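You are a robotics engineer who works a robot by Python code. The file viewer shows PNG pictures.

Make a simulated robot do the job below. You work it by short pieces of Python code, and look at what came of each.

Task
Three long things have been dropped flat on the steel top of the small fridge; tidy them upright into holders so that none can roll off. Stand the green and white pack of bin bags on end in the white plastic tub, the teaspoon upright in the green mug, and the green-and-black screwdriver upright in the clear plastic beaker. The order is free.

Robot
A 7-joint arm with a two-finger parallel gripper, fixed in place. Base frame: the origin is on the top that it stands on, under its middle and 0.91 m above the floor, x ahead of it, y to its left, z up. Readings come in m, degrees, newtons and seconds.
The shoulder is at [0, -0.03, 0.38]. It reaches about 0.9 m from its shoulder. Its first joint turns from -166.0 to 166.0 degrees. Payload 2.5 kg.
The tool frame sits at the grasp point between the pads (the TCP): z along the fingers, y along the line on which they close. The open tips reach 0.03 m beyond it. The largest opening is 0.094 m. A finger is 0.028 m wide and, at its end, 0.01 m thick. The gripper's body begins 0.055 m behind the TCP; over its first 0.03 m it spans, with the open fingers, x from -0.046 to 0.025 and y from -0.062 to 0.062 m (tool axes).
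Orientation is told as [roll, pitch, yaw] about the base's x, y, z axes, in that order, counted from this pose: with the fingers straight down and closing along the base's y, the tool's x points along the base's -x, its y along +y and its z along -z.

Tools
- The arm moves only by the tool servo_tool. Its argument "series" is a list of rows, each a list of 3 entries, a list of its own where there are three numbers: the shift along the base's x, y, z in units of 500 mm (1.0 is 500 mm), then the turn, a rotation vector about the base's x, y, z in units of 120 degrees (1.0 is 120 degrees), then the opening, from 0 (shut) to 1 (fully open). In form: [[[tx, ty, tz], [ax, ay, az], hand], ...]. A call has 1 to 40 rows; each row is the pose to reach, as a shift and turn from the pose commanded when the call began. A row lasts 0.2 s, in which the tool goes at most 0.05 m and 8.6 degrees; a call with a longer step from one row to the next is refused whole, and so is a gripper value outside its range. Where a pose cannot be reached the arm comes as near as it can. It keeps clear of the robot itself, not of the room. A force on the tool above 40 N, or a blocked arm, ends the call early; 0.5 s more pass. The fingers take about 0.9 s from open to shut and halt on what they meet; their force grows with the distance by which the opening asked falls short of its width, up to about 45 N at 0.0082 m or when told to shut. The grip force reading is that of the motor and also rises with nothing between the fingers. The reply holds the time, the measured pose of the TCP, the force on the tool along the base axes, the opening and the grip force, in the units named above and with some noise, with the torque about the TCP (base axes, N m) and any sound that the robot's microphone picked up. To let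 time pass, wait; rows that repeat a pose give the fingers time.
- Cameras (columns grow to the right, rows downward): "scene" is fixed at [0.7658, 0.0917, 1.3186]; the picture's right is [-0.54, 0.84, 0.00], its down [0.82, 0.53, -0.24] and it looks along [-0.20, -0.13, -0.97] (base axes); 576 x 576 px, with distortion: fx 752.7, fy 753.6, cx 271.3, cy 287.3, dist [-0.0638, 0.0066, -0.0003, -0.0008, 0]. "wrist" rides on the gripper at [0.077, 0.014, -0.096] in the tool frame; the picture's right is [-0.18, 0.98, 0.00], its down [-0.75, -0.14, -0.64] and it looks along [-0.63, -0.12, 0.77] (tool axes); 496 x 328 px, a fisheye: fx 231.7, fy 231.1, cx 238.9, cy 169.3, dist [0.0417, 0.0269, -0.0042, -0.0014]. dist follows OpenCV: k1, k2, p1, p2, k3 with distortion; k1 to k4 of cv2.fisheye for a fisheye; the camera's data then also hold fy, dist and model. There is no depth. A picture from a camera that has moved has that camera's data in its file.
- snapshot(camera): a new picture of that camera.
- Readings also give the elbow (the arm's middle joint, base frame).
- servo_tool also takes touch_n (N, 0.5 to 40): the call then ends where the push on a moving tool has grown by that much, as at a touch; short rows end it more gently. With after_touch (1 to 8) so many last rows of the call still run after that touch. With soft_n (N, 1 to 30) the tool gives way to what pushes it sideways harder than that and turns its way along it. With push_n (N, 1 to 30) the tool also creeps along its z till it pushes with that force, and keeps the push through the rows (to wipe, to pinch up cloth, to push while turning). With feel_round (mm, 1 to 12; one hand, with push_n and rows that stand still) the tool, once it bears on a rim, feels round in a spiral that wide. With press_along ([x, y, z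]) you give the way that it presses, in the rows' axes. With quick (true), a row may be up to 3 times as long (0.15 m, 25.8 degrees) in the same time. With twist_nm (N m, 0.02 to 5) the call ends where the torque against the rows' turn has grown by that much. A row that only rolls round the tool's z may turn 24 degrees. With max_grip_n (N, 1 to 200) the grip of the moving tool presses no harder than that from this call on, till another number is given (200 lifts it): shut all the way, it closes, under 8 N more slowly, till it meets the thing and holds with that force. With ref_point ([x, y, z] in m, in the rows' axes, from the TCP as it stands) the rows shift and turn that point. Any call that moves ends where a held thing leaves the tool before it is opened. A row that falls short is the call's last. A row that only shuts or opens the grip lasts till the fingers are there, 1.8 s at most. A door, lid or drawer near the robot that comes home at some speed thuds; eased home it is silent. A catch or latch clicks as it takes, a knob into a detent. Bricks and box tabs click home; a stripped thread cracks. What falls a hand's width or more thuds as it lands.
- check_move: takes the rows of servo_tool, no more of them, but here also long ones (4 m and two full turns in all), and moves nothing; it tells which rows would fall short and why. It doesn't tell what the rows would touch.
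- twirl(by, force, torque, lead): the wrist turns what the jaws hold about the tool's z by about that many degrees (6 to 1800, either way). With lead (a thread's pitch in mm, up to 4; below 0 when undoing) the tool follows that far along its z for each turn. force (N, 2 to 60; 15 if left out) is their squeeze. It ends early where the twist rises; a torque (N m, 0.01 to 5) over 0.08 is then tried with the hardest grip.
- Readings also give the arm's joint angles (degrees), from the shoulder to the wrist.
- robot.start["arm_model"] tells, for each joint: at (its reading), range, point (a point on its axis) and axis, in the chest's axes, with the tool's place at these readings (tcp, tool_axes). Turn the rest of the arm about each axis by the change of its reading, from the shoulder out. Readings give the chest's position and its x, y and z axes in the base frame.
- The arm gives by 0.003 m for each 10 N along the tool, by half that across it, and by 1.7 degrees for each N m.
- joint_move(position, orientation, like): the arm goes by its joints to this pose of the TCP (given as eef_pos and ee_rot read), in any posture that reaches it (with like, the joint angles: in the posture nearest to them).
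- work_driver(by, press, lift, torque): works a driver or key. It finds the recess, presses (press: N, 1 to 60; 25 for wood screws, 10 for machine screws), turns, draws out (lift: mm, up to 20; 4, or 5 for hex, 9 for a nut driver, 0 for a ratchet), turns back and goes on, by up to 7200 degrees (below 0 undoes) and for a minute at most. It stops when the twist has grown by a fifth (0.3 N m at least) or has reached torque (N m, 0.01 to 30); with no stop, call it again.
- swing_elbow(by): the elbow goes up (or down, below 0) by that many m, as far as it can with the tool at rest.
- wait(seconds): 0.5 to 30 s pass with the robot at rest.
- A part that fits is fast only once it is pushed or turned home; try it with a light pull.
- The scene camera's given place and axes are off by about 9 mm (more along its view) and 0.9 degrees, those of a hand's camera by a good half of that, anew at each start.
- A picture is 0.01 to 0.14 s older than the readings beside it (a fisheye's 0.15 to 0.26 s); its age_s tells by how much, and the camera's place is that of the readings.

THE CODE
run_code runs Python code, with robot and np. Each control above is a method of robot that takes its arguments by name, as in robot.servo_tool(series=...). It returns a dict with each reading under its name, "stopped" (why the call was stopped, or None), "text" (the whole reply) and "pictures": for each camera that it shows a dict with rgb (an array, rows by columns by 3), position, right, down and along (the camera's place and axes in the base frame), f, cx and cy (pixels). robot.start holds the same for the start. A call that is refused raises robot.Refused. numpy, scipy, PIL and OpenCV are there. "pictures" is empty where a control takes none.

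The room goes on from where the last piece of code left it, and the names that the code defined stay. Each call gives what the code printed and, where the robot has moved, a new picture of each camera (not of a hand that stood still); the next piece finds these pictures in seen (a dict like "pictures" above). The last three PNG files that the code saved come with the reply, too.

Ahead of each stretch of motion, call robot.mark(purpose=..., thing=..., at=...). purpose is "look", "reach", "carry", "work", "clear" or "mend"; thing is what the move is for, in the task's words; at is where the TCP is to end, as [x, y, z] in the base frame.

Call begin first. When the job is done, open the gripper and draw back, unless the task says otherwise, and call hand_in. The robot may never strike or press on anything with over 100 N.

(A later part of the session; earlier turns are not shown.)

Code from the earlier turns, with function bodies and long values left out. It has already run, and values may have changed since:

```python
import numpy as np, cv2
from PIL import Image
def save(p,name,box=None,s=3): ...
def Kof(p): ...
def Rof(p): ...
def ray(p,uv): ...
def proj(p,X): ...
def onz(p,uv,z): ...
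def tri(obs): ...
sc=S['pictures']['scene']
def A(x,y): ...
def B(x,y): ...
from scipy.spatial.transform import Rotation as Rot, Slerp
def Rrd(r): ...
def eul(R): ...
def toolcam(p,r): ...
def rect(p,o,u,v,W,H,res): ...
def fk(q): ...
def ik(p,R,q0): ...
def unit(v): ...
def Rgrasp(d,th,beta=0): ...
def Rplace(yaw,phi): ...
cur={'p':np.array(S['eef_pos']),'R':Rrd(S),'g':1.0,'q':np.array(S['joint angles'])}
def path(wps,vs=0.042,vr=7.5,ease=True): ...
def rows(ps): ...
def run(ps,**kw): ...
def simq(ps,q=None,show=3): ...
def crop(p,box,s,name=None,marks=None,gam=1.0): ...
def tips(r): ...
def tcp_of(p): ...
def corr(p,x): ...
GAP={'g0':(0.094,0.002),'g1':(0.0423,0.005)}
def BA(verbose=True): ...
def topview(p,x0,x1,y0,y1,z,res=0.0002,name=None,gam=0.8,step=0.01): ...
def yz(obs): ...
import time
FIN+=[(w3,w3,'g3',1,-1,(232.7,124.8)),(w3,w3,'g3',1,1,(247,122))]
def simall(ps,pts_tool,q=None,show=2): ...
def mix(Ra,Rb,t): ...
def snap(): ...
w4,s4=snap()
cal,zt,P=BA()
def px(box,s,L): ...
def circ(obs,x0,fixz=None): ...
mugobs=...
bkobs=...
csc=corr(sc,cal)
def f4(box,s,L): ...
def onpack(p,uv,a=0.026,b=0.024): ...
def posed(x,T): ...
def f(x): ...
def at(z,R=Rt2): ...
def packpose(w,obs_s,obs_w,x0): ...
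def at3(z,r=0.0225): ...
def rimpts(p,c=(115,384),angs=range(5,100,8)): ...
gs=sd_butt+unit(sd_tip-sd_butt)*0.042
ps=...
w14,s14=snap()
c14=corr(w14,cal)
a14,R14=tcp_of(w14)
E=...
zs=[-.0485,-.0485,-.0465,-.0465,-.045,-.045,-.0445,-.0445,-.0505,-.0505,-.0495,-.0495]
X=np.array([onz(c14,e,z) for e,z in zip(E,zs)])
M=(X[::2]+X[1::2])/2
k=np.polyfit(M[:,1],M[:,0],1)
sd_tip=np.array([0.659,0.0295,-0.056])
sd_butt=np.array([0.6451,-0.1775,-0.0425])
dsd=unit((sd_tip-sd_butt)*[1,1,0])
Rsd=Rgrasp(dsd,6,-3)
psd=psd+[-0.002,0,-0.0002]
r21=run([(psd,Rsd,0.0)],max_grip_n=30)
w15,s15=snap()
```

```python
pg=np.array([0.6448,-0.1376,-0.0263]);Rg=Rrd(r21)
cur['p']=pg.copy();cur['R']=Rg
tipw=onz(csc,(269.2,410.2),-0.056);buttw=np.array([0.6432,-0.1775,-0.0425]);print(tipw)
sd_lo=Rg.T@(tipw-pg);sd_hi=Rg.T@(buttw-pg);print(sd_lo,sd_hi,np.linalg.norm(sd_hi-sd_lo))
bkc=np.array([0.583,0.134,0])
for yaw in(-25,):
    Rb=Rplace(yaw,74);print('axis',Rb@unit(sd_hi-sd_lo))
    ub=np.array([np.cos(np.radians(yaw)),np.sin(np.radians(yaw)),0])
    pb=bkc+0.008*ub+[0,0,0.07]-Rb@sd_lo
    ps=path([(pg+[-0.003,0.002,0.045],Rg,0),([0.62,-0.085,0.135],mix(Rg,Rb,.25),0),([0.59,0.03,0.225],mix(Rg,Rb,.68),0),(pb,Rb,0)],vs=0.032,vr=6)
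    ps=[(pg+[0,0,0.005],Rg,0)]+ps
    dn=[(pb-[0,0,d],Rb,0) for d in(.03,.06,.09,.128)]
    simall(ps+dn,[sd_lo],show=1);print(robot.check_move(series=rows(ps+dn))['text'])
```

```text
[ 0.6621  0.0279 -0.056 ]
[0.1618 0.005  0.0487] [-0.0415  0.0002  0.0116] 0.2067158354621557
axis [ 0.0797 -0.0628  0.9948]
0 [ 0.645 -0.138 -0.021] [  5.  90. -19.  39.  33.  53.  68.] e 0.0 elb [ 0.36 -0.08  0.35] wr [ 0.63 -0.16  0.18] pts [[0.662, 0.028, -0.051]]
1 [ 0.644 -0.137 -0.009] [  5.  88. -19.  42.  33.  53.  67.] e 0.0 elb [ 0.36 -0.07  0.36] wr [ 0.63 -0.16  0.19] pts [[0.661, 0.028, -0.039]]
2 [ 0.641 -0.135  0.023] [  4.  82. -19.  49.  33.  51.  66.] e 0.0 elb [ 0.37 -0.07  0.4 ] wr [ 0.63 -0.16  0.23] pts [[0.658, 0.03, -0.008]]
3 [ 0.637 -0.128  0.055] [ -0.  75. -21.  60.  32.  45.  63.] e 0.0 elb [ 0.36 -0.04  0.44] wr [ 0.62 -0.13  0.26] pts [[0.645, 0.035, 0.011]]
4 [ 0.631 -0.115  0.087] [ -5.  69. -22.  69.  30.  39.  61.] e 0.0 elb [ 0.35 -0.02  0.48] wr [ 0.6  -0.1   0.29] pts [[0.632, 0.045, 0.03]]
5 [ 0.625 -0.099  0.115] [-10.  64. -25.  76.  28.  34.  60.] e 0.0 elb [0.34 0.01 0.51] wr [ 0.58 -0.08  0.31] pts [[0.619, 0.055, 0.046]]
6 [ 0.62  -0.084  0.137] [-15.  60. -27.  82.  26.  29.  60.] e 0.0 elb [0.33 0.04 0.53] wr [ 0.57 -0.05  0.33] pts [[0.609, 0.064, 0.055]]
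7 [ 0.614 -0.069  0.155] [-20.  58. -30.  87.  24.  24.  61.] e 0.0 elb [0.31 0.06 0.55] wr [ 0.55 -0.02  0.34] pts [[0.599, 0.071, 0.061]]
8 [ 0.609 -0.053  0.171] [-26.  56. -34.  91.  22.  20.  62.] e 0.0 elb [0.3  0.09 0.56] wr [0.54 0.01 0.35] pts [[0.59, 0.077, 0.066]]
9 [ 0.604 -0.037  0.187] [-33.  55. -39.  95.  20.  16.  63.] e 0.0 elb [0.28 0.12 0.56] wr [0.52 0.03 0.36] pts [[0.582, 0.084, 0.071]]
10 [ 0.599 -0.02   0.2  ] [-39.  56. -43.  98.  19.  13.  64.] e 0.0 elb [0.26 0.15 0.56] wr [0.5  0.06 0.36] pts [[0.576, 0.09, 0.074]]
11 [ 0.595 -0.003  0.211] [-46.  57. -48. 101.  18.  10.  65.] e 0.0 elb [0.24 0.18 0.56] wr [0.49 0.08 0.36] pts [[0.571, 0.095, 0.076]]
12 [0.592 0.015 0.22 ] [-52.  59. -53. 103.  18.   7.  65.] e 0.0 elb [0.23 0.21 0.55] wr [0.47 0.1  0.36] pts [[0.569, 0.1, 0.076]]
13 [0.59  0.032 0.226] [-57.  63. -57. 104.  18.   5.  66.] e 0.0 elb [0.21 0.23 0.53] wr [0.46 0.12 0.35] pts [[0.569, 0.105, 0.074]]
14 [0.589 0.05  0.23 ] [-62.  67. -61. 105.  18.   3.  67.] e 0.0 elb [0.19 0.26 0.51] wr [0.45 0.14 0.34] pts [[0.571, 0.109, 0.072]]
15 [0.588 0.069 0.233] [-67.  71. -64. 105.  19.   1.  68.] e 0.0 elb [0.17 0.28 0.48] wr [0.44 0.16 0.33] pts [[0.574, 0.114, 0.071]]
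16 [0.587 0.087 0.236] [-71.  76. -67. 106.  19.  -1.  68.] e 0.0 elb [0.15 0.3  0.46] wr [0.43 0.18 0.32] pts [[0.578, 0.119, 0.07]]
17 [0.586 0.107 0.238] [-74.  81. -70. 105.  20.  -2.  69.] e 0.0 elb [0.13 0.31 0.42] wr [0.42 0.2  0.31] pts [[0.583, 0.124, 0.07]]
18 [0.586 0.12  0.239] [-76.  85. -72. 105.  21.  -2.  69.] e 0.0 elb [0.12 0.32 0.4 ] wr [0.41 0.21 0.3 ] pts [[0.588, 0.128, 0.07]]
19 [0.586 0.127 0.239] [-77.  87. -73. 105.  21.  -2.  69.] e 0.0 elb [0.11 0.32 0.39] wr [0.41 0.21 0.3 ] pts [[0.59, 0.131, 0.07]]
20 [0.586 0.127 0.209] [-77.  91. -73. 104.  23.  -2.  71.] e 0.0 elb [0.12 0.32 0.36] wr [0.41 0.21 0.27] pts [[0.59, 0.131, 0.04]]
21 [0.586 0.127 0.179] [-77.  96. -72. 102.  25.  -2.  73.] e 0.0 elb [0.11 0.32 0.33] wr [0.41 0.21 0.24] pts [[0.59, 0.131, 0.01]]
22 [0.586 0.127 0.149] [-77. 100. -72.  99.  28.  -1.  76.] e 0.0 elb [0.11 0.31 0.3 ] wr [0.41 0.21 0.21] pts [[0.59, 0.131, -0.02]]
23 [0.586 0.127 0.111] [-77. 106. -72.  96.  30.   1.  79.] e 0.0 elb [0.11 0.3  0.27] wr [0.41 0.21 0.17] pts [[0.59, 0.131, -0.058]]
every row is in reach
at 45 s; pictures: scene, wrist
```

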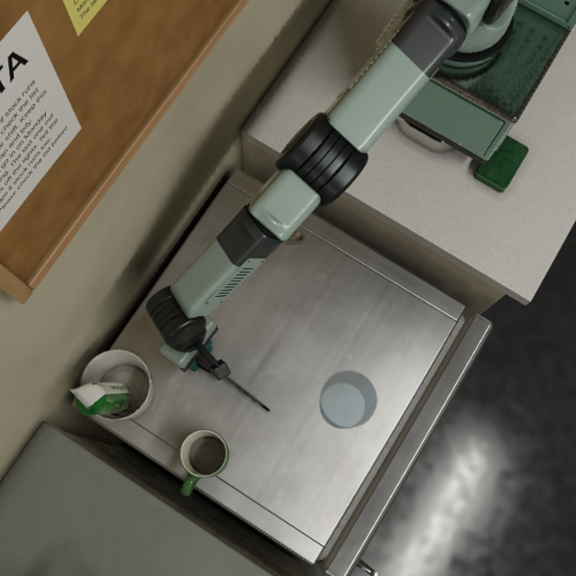

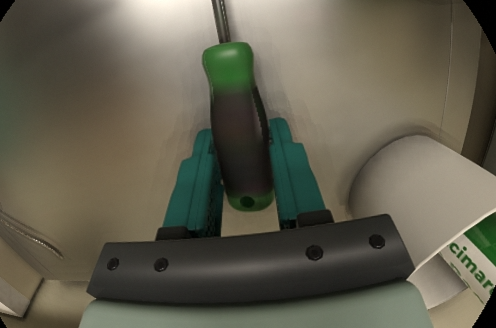

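```python
def plan_b(yaw,mids):
    Rb=Rplace(yaw,74);ub=np.array([np.cos(np.radians(yaw)),np.sin(np.radians(yaw)),0])
    pb=bkc+0.008*ub+[0,0,0.07]-Rb@sd_lo
    ps=path([(pg+[-0.003,0.002,0.045],Rg,0)]+[(p,R(Rb),0) for p,R in mids]+[(pb,Rb,0)],vs=0.032,vr=6.5)
    return Rb,ub,pb,[(pg+[0,0,0.005],Rg,0)]+ps
for yaw in(0,15,30):
    Rb,ub,pb,ps=plan_b(yaw,[([0.62,-0.085,0.135],lambda Rb:mix(Rg,Rb,.25)),([0.59,0.03,0.225],lambda Rb:mix(Rg,Rb,.68))])
    print(yaw,len(ps));simall(ps+[(pb-[0,0,d],Rb,0) for d in(.04,.08,.128)],[sd_lo],show=3)
```

```text
0 21
0 [ 0.645 -0.138 -0.021] [  5.  90. -19.  39.  33.  53.  68.] e 0.0 elb [ 0.36 -0.08  0.35] wr [ 0.63 -0.16  0.18] pts [[0.662, 0.028, -0.051]]
3 [ 0.637 -0.128  0.054] [  1.  74. -19.  60.  32.  44.  60.] e 0.0 elb [ 0.36 -0.05  0.44] wr [ 0.61 -0.14  0.26] pts [[0.643, 0.035, 0.012]]
6 [ 0.621 -0.087  0.132] [ -9.  58. -20.  84.  28.  24.  51.] e 0.0 elb [0.33 0.01 0.54] wr [ 0.56 -0.07  0.33] pts [[0.601, 0.063, 0.057]]
9 [ 0.605 -0.044  0.181] [-20.  50. -24.  99.  23.   5.  46.] e 0.0 elb [0.29 0.06 0.59] wr [ 0.5  -0.    0.35] pts [[0.57, 0.081, 0.073]]
12 [0.593 0.004 0.215] [-33.  47. -30. 110.  20. -12.  42.] e 0.0 elb [0.25 0.11 0.61] wr [0.45 0.05 0.36] pts [[0.555, 0.096, 0.079]]
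15 [0.589 0.055 0.231] [-44.  49. -35. 115.  20. -28.  36.] e 0.0 elb [0.23 0.16 0.59] wr [0.42 0.09 0.34] pts [[0.561, 0.109, 0.073]]
18 [0.589 0.109 0.238] [-52.  55. -39. 116.  20. -43.  30.] e 0.0 elb [0.21 0.2  0.57] wr [0.4  0.12 0.31] pts [[0.581, 0.126, 0.07]]
21 [0.589 0.129 0.199] [-53.  63. -38. 114.  22. -50.  29.] e 0.0 elb [0.22 0.23 0.52] wr [0.39 0.13 0.26] pts [[0.591, 0.134, 0.03]]
23 [0.589 0.129 0.111] [-50.  76. -34. 107.  28. -55.  30.] e 0.0 elb [0.25 0.24 0.44] wr [0.39 0.13 0.17] pts [[0.591, 0.134, -0.058]]
15 22
0 [ 0.645 -0.138 -0.021] [  5.  90. -19.  39.  33.  53.  68.] e 0.0 elb [ 0.36 -0.08  0.35] wr [ 0.63 -0.16  0.18] pts [[0.662, 0.028, -0.051]]
3 [ 0.637 -0.129  0.053] [  1.  74. -19.  61.  32.  43.  59.] e 0.0 elb [ 0.36 -0.05  0.45] wr [ 0.61 -0.14  0.26] pts [[0.641, 0.036, 0.013]]
6 [ 0.622 -0.09   0.128] [ -5.  58. -16.  85.  29.  22.  46.] e 0.0 elb [ 0.33 -0.01  0.55] wr [ 0.56 -0.08  0.32] pts [[0.597, 0.062, 0.059]]
9 [ 0.607 -0.05   0.175] [ -9.  48. -12. 100.  23.   1.  37.] e 0.0 elb [0.29 0.01 0.6 ] wr [ 0.5  -0.03  0.35] pts [[0.565, 0.079, 0.074]]
12 [ 0.594 -0.005  0.21 ] [-13.  42. -10. 111.  16. -17.  32.] e 0.0 elb [0.27 0.03 0.63] wr [0.45 0.01 0.36] pts [[0.546, 0.092, 0.081]]
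15 [0.59  0.043 0.228] [-19.  42. -11. 117.  10. -35.  25.] e 0.0 elb [0.26 0.05 0.63] wr [0.42 0.04 0.34] pts [[0.55, 0.104, 0.076]]
18 [0.59  0.094 0.237] [-24.  46. -13. 118.   4. -50.  17.] e 0.0 elb [0.26 0.08 0.61] wr [0.4  0.07 0.31] pts [[0.571, 0.12, 0.071]]
21 [0.59  0.131 0.239] [-27.  49. -14. 118.  -1. -59.  11.] e 0.0 elb [0.27 0.1  0.59] wr [0.4  0.08 0.3 ] pts [[0.591, 0.136, 0.07]]
24 [0.59  0.131 0.111] [-26.  68. -12. 108.   3. -69.  11.] e 0.0 elb [0.32 0.12 0.48] wr [0.4  0.08 0.17] pts [[0.591, 0.136, -0.058]]
30 24
0 [ 0.645 -0.138 -0.021] [  5.  90. -19.  39.  33.  53.  68.] e 0.0 elb [ 0.36 -0.08  0.35] wr [ 0.63 -0.16  0.18] pts [[0.662, 0.028, -0.051]]
3 [ 0.638 -0.13   0.05 ] [  2.  75. -18.  60.  33.  44.  58.] e 0.0 elb [ 0.36 -0.05  0.44] wr [ 0.61 -0.14  0.25] pts [[0.642, 0.035, 0.013]]
6 [ 0.624 -0.096  0.12 ] [ -1.  59. -12.  83.  30.  22.  42.] e 0.0 elb [ 0.33 -0.03  0.54] wr [ 0.56 -0.09  0.31] pts [[0.597, 0.059, 0.058]]
9 [ 0.611 -0.06   0.165] [ 2. 49. -2. 98. 24.  2. 30.] e 0.0 elb [ 0.3  -0.04  0.59] wr [ 0.51 -0.05  0.34] pts [[0.563, 0.075, 0.075]]
12 [ 0.598 -0.021  0.2  ] [  5.  43.   8. 110.  12. -16.  24.] e 0.0 elb [ 0.28 -0.05  0.62] wr [ 0.46 -0.02  0.35] pts [[0.54, 0.087, 0.083]]
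15 [0.59  0.021 0.223] [  5.  42.  11. 116.   1. -31.  19.] e 0.0 elb [ 0.27 -0.05  0.63] wr [ 0.43 -0.    0.34] pts [[0.536, 0.097, 0.081]]
18 [0.59  0.066 0.233] [  3.  44.  11. 118. -10. -44.  12.] e 0.0 elb [ 0.28 -0.04  0.62] wr [0.41 0.01 0.32] pts [[0.552, 0.109, 0.074]]
21 [0.59  0.115 0.238] [ -0.  47.  10. 117. -20. -54.   3.] e 0.0 elb [ 0.29 -0.02  0.6 ] wr [0.42 0.03 0.3 ] pts [[0.578, 0.129, 0.07]]
24 [0.591 0.133 0.199] [ -2.  55.   8. 113. -24. -60.  -2.] e 0.0 elb [ 0.32 -0.01  0.56] wr [0.42 0.03 0.26] pts [[0.59, 0.138, 0.03]]
26 [0.591 0.133 0.111] [ -2.  68.   7. 106. -24. -66.  -4.] e 0.0 elb [ 0.35 -0.01  0.48] wr [0.42 0.03 0.17] pts [[0.59, 0.138, -0.058]]
at 45 s; pictures: none, as the robot has not moved
```

```python
Rb,ub,pb,ps=plan_b(15,[([0.62,-0.085,0.135],lambda Rb:mix(Rg,Rb,.25)),([0.59,0.03,0.225],lambda Rb:mix(Rg,Rb,.68))])
print(robot.check_move(series=rows(ps))['text'])
robot.mark(purpose='carry',thing='green-and-black screwdriver',at=(pb+0.014*ub-[0,0,0.128]).round(3).tolist())
r22=run(ps)
w16,s16=snap();print(tcp_of(w16)[0],eul(tcp_of(w16)[1]))
crop(w16,(150,0,350,240),5,'a.png',None,0.8);crop(s16,(290,330,430,450),10,'b.png',proj(csc,[cur['p']+cur['R']@t for t in(sd_lo,sd_hi)]),0.7);
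```

```text
every row is in reach
time_s: 49.5
eef_pos: [0.591, 0.1311, 0.2396]
ee_rot: [0.5, -74.2, 14.8]
contact_force: [0.2, -0.1, -0.7]
torque: [0.0, 0.04, 0.03]
gripper_width: 0.0326
grasp_force: 25.7
joint angles: [-25.7, 48.6, -12.7, 117.3, -0.6, -59.2, 10.1]
elbow: [0.2734, 0.0907, 0.5942]
joints allow a turn about the tool's z of: [290.0, -250.0]
chest position: [-0.0003, 0.0014, 0.3804]
chest axes: [[1.0, 0.0, 0.0], [0.0, 1.0, 0.0], [0.0, 0.0, 1.0]]
[0.5895 0.1302 0.2395] [  0.1897 -74.1437  14.8221]
at 49 s; pictures: scene, wrist, a.png, b.png
```

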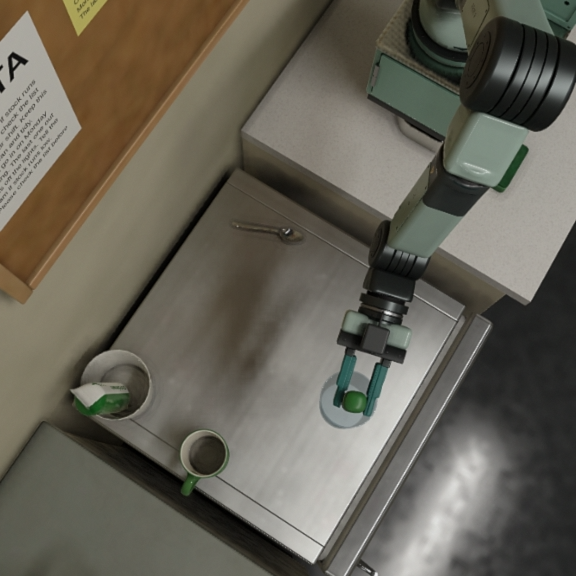

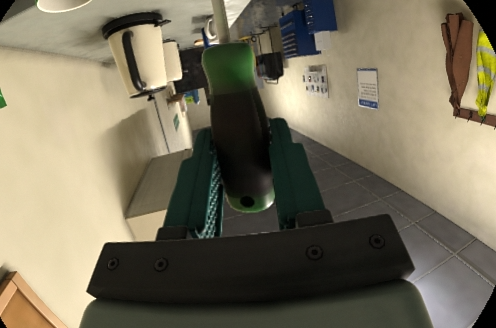

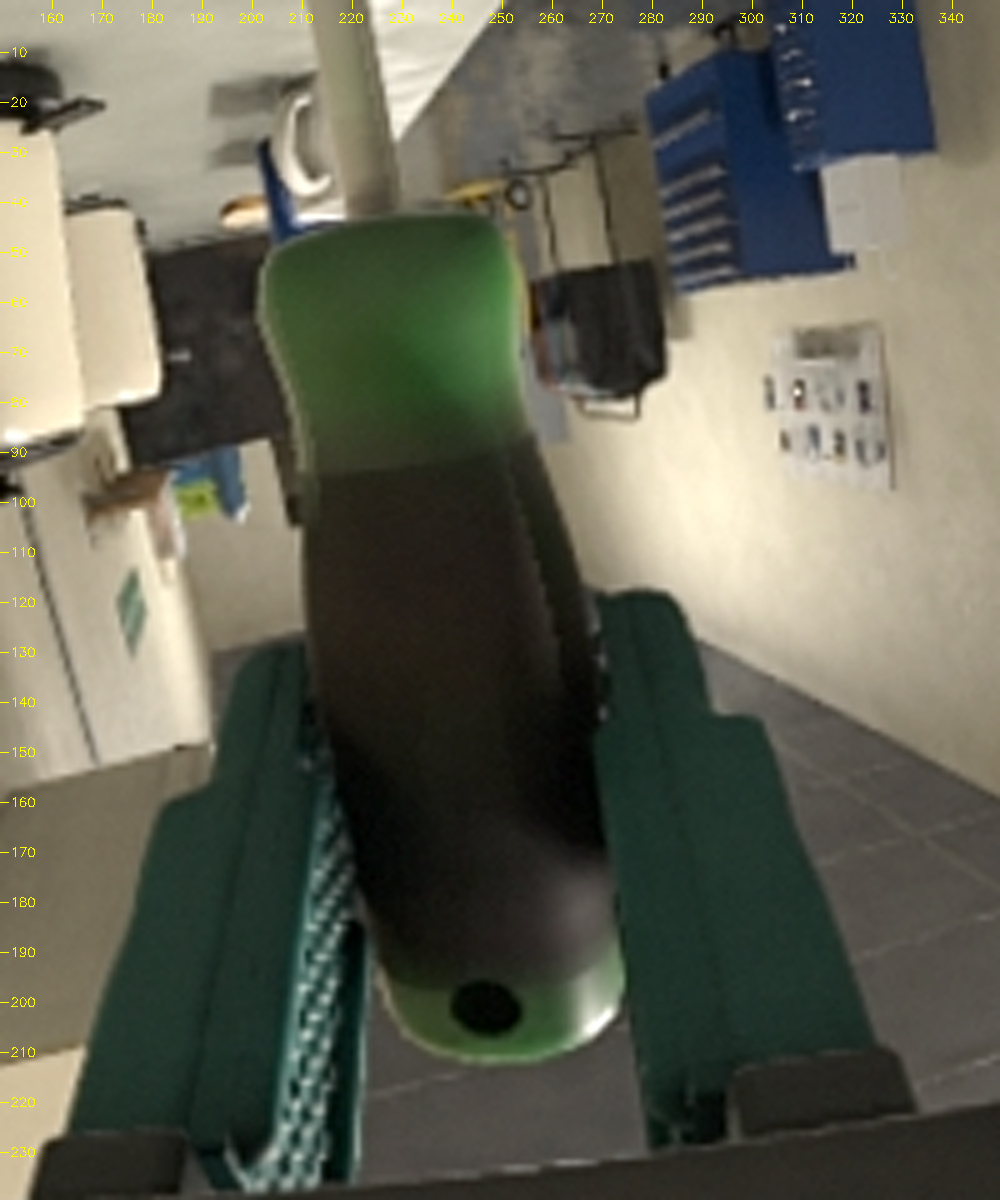

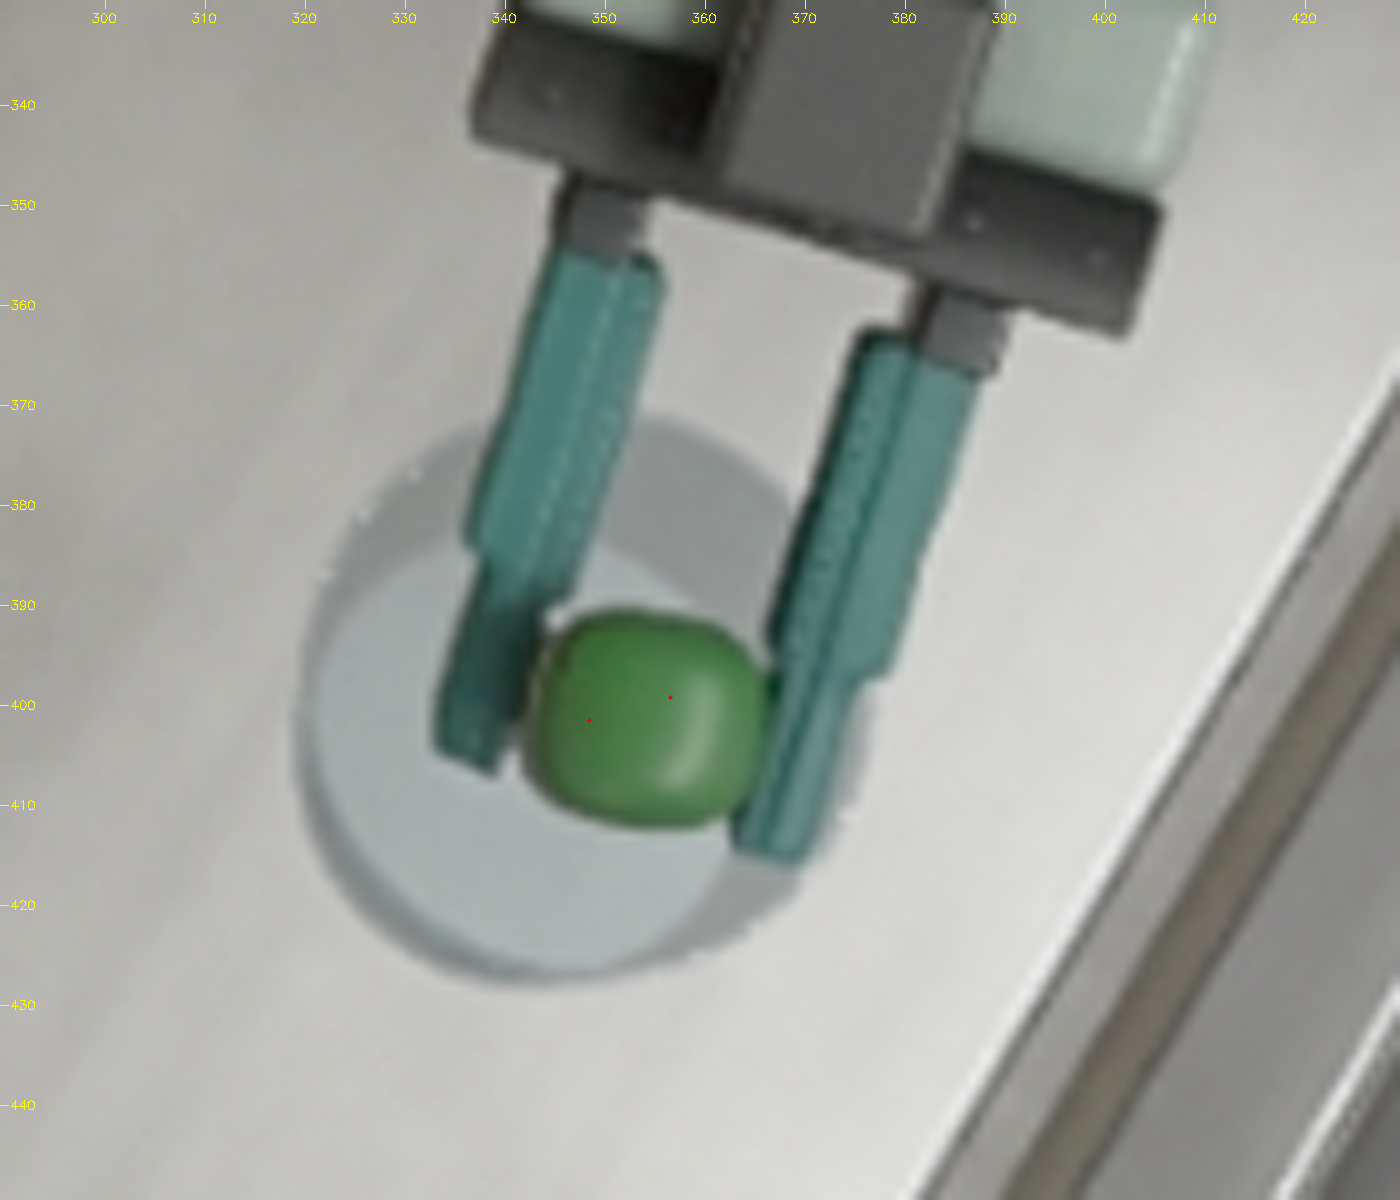

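```python
GAP['g16']=(0.0345,0.002)
FIN+=[(s16,w16,'g16',-1,-1,(339.2,407.2)),(s16,w16,'g16',-1,1,(362.3,413.8)),(w16,w16,'g16',1,1,(268.7,118.7))]
cal,zt_,P=BA(False);csc=corr(sc,cal);print(cal)
bk,e=circ(bkobs,[0.583,0.134,0.04,0.048]);print('beaker',bk,e)
print('floor',circ([(sc,[A(848,668),A(915,735),A(848,801),A(783,735)])],[0.583,0.134,-0.06,0.04],-0.059))
mug,e=circ(mugobs,[0.787,-0.022,0.03,0.04]);print('mug',mug,e)
print('butt',onz(csc,(354.3,401.5),0.265),cur['p']+Rb@(sd_hi+0.01*unit(sd_lo-sd_hi)))
tcw=dict(corr(w16,cal));a16,R16=tcp_of(w16)
tcw['position']=R16.T@(tcw['position']-a16)
for k in('right','down','along'): tcw[k]=R16.T@tcw[k]
for uv,z in [((217.3,1),0.039),((223.8,41),0.033),((227.5,57),0.029),((240,135),0.0195),((251,196),0.0135)]: print(onz(tcw,uv,z))
```

```text
[ 0.0032 -0.0015  0.002  -0.0012 -0.0035 -0.0081  0.0021  0.0018  0.0154
  0.0094  0.0045  0.0031]
beaker [0.5819 0.1339 0.0479 0.0477] 0.53
floor (array([ 0.5803,  0.1343, -0.0601,  0.0397]), np.float64(0.01))
mug [ 0.7846 -0.0214  0.0335  0.0374] 0.94
butt [0.6117 0.1358 0.265 ] [0.6107 0.1367 0.2657]
[0.084  0.0008 0.039 ]
[0.0629 0.0003 0.033 ]
[0.0547 0.0008 0.029 ]
[ 0.0118 -0.0003  0.0195]
[-0.033  -0.0008  0.0135]
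at 49 s; pictures: none, as the robot has not moved
```

```python
sd_lo[1]=0.0025;sd_hi[1]=-0.0005
bkc=np.array([0.5813,0.134,0])
Rb2=Rplace(15,72.7);axb=Rb2@unit(sd_hi-sd_lo);print(axb,np.degrees(np.arccos(axb[2])),np.degrees(np.arctan2(axb[1],axb[0])))
def atb(z,r): return bkc+r*ub+[0,0,z]-Rb2@sd_lo
r23=run(path([(atb(0.02,0.013),Rb2,0),(atb(-0.051,0.016),Rb2,0)],vs=0.02))
w17,s17=snap();print(tcp_of(w17)[0],eul(tcp_of(w17)[1]))
crop(w17,(40,0,420,240),4,'a.png',None,0.8);crop(s17,(290,330,430,450),10,'b.png',proj(csc,[cur['p']+cur['R']@t for t in(sd_lo,sd_hi)]),0.7);
```

```text
[0.121  0.0174 0.9925] 7.020486611749155 8.179600365936606
time_s: 51.2
eef_pos: [0.6011, 0.137, 0.1172]
ee_rot: [1.0, -73.0, 14.2]
contact_force: [-0.7, 0.1, -0.2]
torque: [0.03, 0.03, 0.01]
gripper_width: 0.0326
grasp_force: 26.0
joint angles: [-24.3, 66.8, -10.1, 106.6, 2.4, -65.5, 9.7]
elbow: [0.3211, 0.1086, 0.4894]
joints allow a turn about the tool's z of: [270.0, -200.0]
chest position: [-0.0003, 0.0014, 0.3804]
chest axes: [[1.0, 0.0, 0.0], [0.0, 1.0, 0.0], [0.0, 0.0, 1.0]]
[0.5992 0.1375 0.1183] [  0.819  -73.0765  14.2653]
at 51 s; pictures: scene, wrist, a.png, b.png
```

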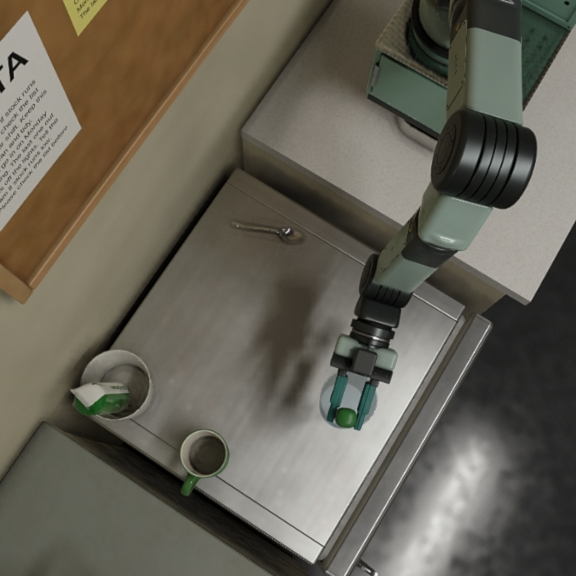

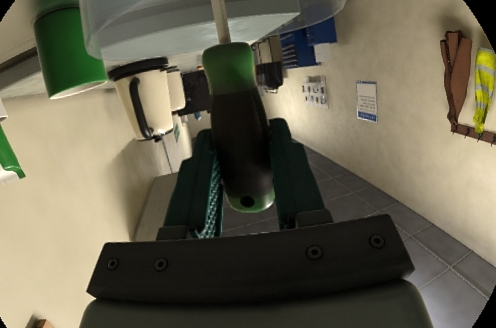

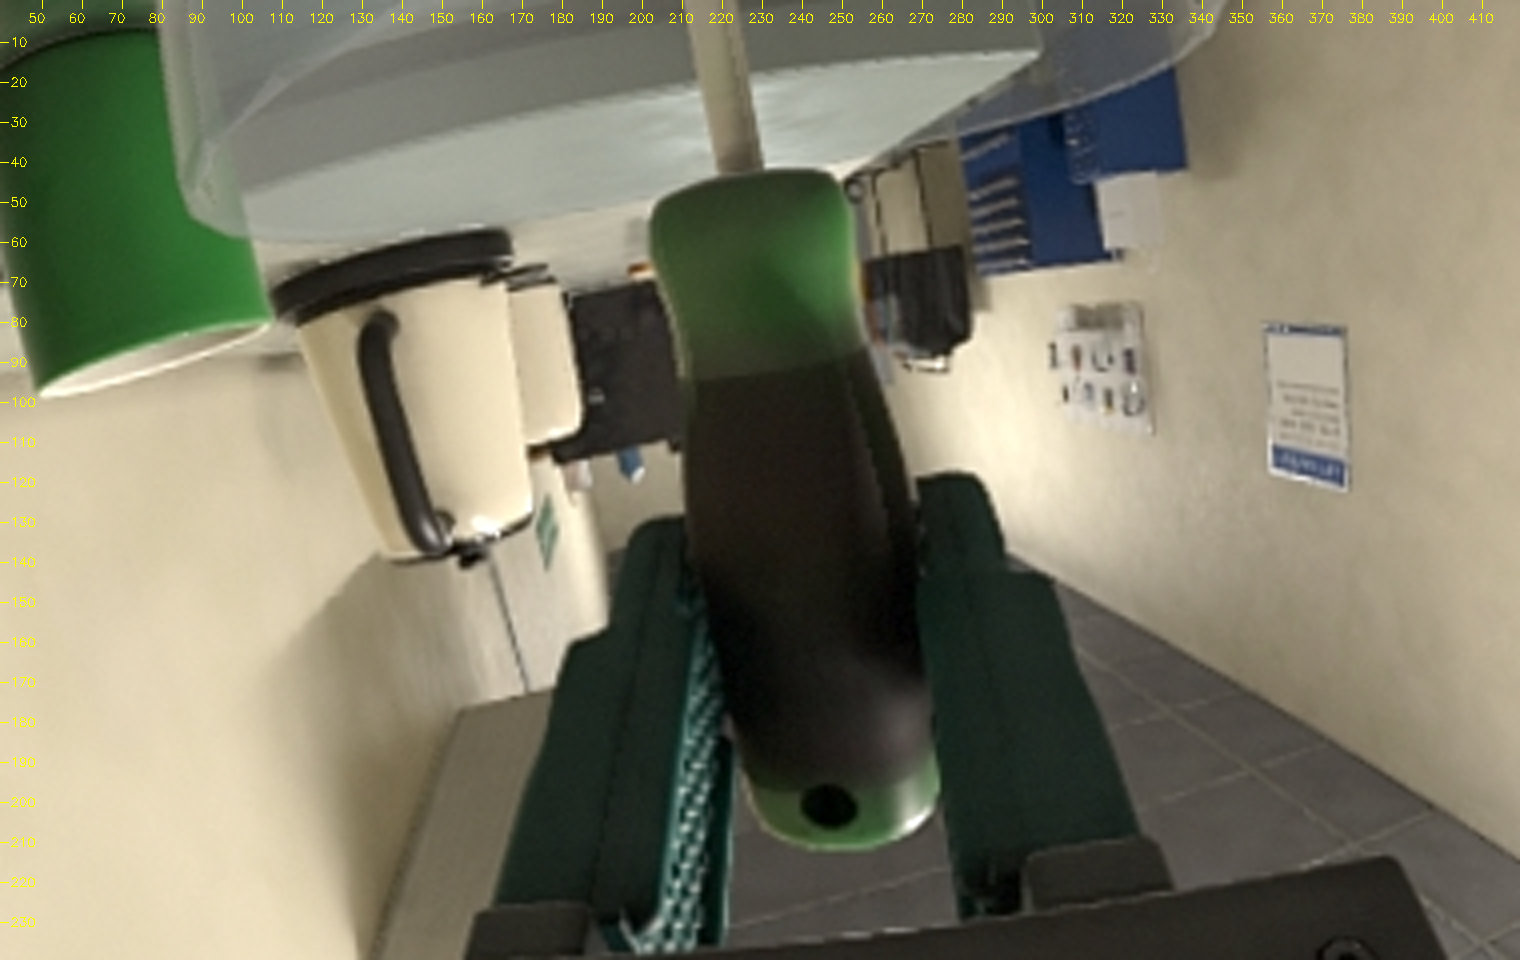

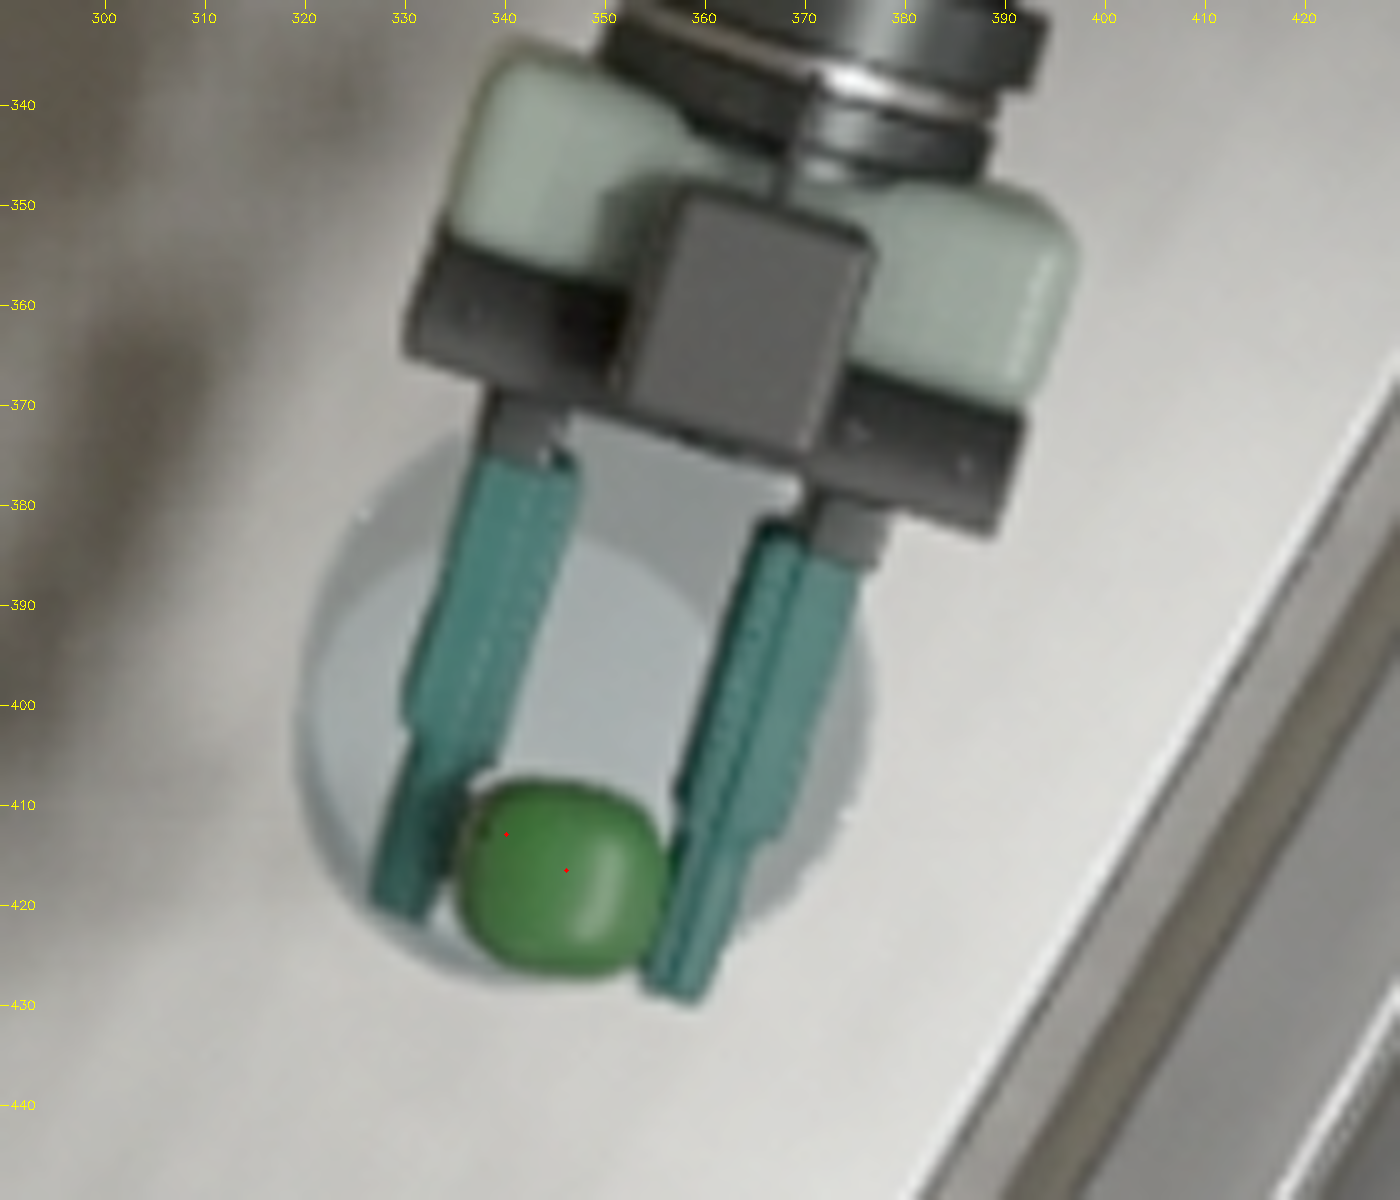

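```python
o17=[(w17,px((40,0),4,[(200,222),(250,237),(330,241),(540,213),(640,197),(900,151),(1000,127),(1100,95),(1180,58),(1213,30)]))]
b2,e=circ(o17+bkobs[:1],bk);print(b2,e)
b3,e=circ(o17,bk,b2[2]);print(b3,e)
a17,R17=tcp_of(w17);L=a17+R17@sd_lo;H=a17+R17@sd_hi;ax=unit(H-L)
m=L+ax*(b2[2]-L[2])/ax[2];print('tip',L,'axis at rim',m,'rel',m[:2]-b2[:2],np.linalg.norm(m[:2]-b2[:2]),'s at rim',(b2[2]-L[2])/ax[2])
print('collar front z',(L+0.1025*ax))
t=np.linspace(0,2*np.pi,100)
crop(w17,(70,0,360,100),5,'a.png',np.vstack([proj(corr(w17,cal),np.c_[b2[0]+b2[3]*np.cos(t),b2[1]+b2[3]*np.sin(t),t*0+b2[2]]),proj(corr(w17,cal),[L+s*ax for s in(.09,.1025,.11,.125,.2067)])]),0.8);
```

```text
[0.5816 0.1341 0.0481 0.0483] 0.82
[0.5814 0.1341 0.0462 0.0483] 0.77
tip [ 0.5979  0.1404 -0.0507] axis at rim [0.6094 0.1416 0.0481] rel [0.0277 0.0075] 0.028725660361483073 s at rim 0.09941759098828759
collar front z [0.6097 0.1416 0.0511]
at 51 s; pictures: a.png
```

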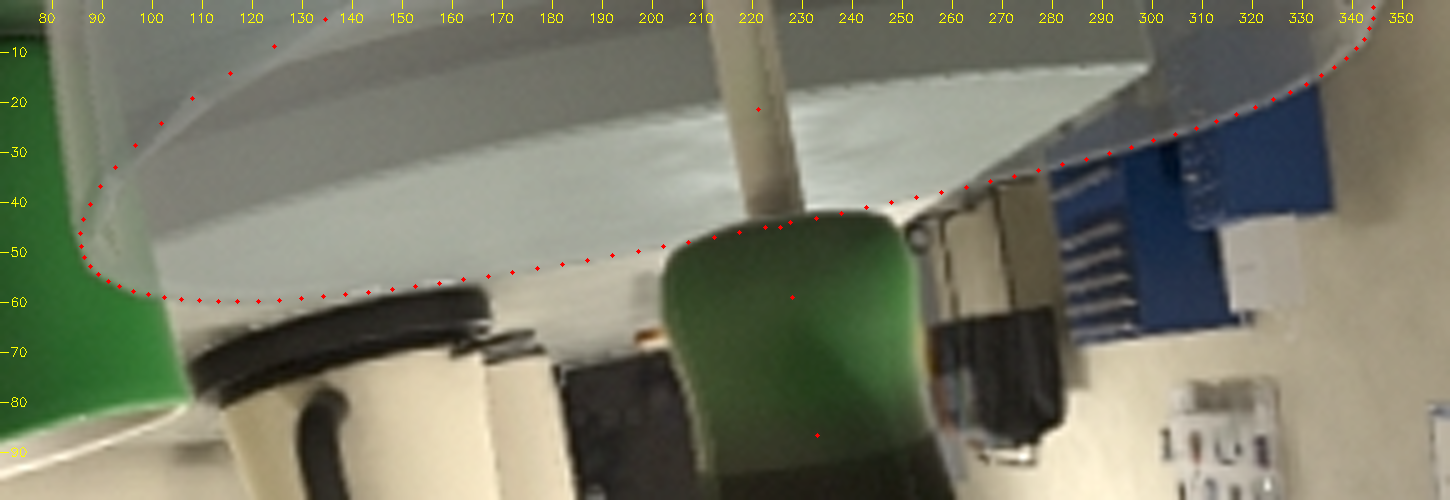

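```python
Rb3=Rot.from_rotvec(ub*np.radians(-0.9)).as_matrix()@Rb2
def atb3(z,r): return bkc+r*ub+[0,0,z]-Rb3@sd_lo
print(Rb3@unit(sd_hi-sd_lo))
ps=[(atb3(z,r),Rb3,0) for z,r in[(-0.053,0.0175),(-0.0545,0.019),(-0.0555,0.0205),(-0.0565,0.0212),(-0.0577,0.0212),(-0.059,0.0212),(-0.0603,0.0212),(-0.0616,0.0212),(-0.063,0.0212),(-0.0645,0.0212)]]
r24=run(ps,touch_n=2)
w18,s18=snap();print(tcp_of(w18)[0],eul(tcp_of(w18)[1]),cur['p']+Rb3@sd_lo)
crop(w18,(40,0,420,240),4,'a.png',None,0.8);Image.fromarray(np.hstack([crop(s_,(310,360,385,440),9,None,None,0.9) for s_ in(s17,s18)])).save('b.png')
```

```text
[0.1169 0.0324 0.9926]
time_s: 52.6
eef_pos: [0.6034, 0.14, 0.1134]
ee_rot: [-2.8, -72.7, 17.7]
contact_force: [0.3, 0.0, 0.3]
torque: [0.0, 0.02, -0.01]
gripper_width: 0.0326
grasp_force: 25.7
joint angles: [-24.8, 67.4, -10.3, 105.5, 3.2, -64.5, 8.6]
elbow: [0.3207, 0.1111, 0.488]
joints allow a turn about the tool's z of: [270.0, -190.0]
chest position: [-0.0003, 0.0014, 0.3804]
chest axes: [[1.0, 0.0, 0.0], [0.0, 1.0, 0.0], [0.0, 0.0, 1.0]]
stopped in row 5: the force on the tool changed by as much as was asked; the commanded pose now lies on the row's line, as far along as the tool got
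[0.6034 0.1407 0.1146] [ -2.8298 -72.7863  17.7259] [ 0.6018  0.1394 -0.0556]
at 53 s; pictures: scene, wrist, a.png, b.png
```

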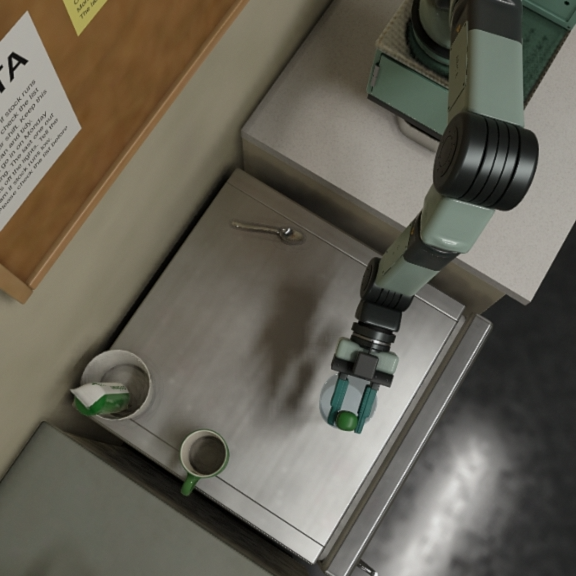

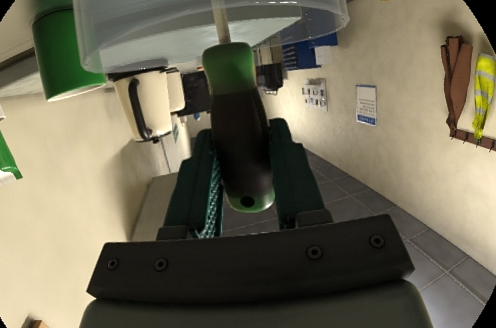

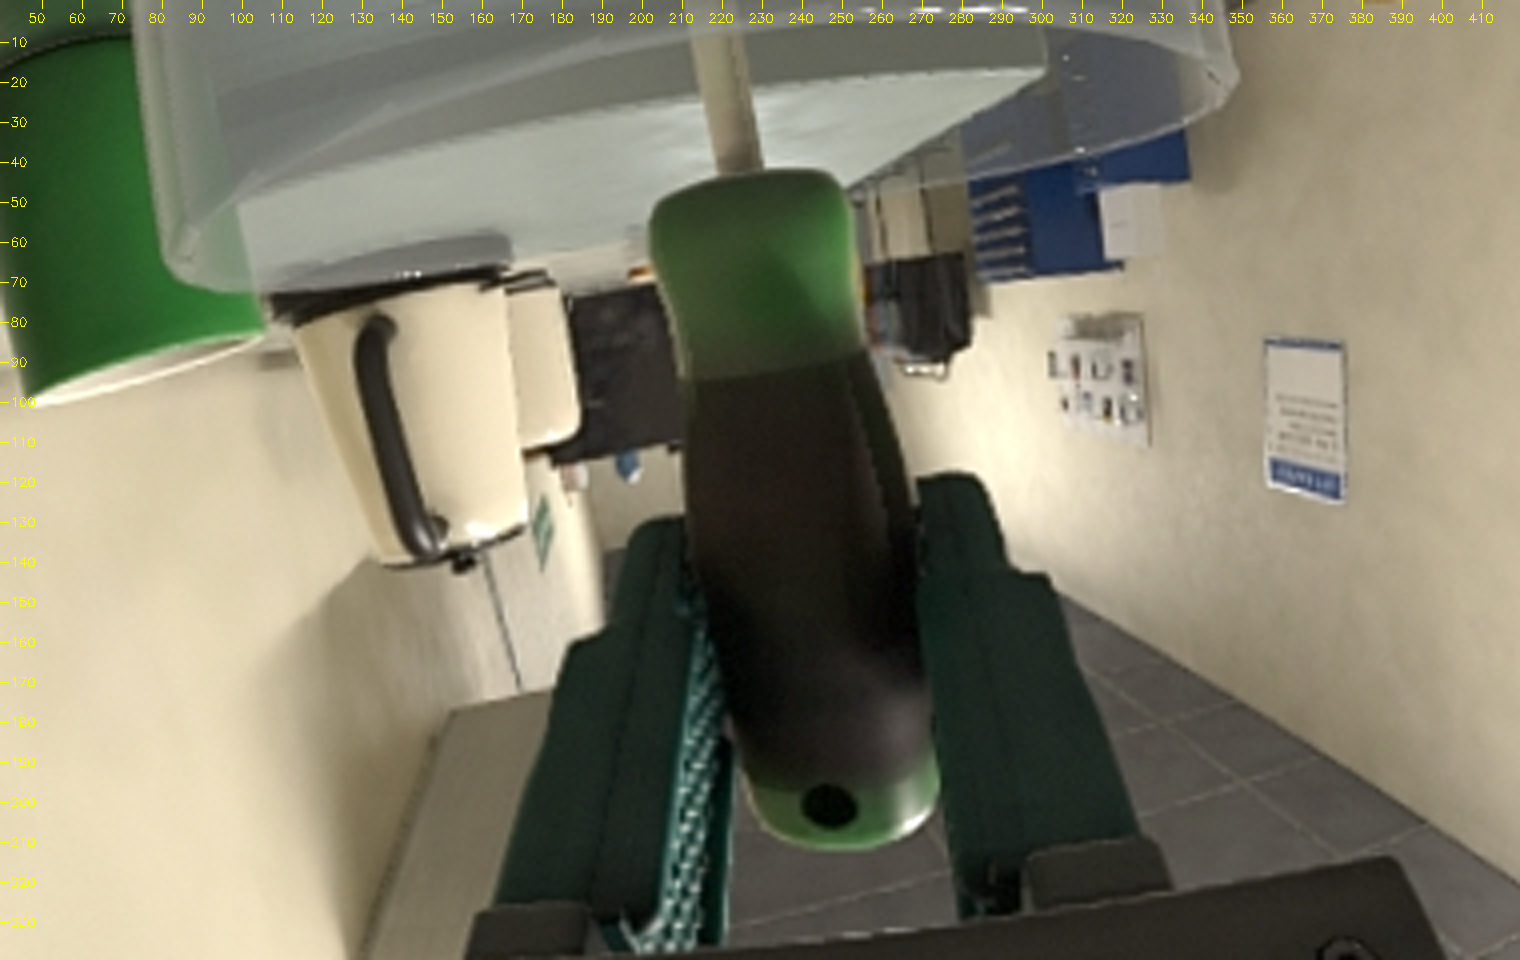

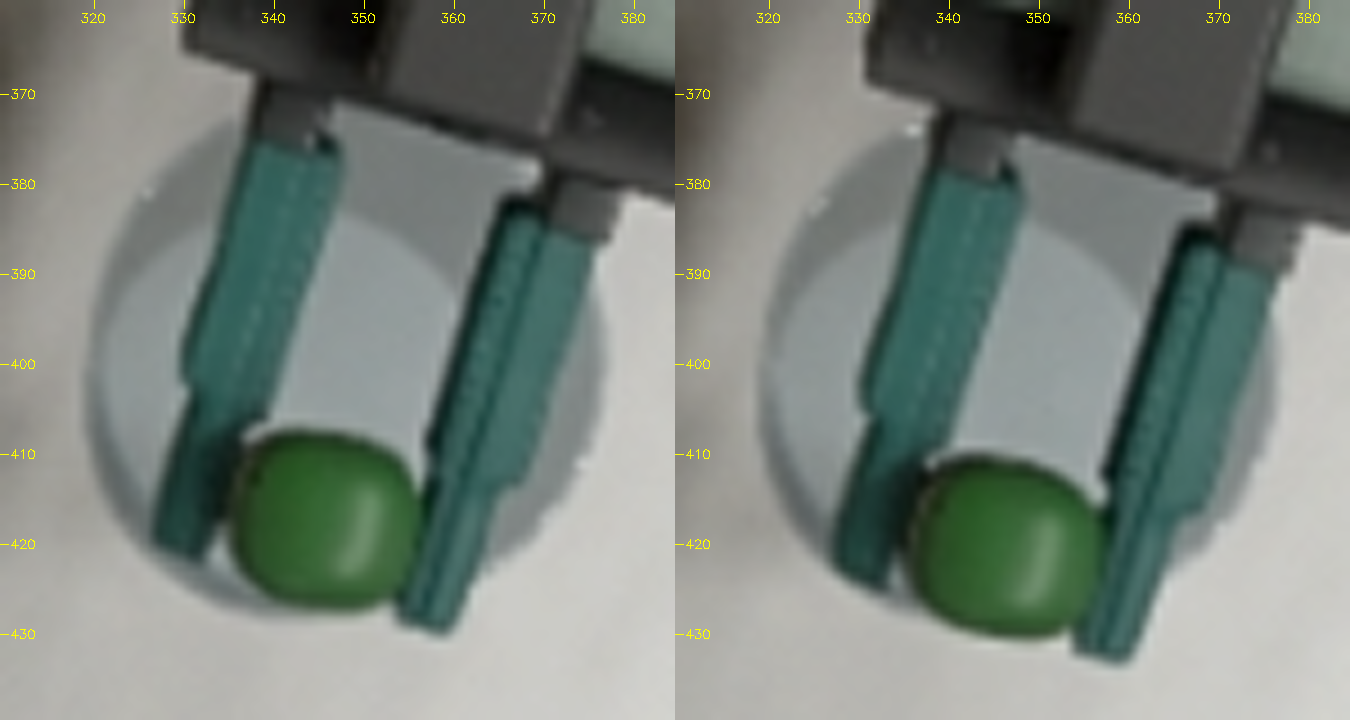

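```python
cur['R']=Rb3;cur['p']=np.array([0.6034,0.1403,0.1138])
robot.mark(purpose='clear',thing='green-and-black screwdriver',at=[0.55,0.126,0.135])
r25=run([(cur['p'],Rb3,0.43)])
time.sleep(0.5);w19,s19=snap()
crop(w19,(40,0,420,240),4,'a.png',None,0.8);Image.fromarray(np.hstack([crop(s_,(310,360,385,440),9,None,None,0.9) for s_ in(s18,s19)])).save('b.png')
```

```text
time_s: 53.2
eef_pos: [0.604, 0.1414, 0.1149]
ee_rot: [-2.8, -72.6, 17.8]
contact_force: [-0.1, 0.3, 0.0]
mean force: [-0.23, -0.37, -0.18]
torque: [0.03, -0.02, 0.02]
gripper_width: 0.0402
grasp_force: 0.0
joint angles: [-24.8, 67.4, -10.3, 105.3, 3.2, -64.4, 8.6]
elbow: [0.3239, 0.1124, 0.4888]
joints allow a turn about the tool's z of: [270.0, -190.0]
chest position: [-0.0003, 0.0014, 0.3804]
chest axes: [[1.0, 0.0, 0.0], [0.0, 1.0, 0.0], [0.0, 0.0, 1.0]]
at 54 s; pictures: scene, wrist, a.png, b.png
```

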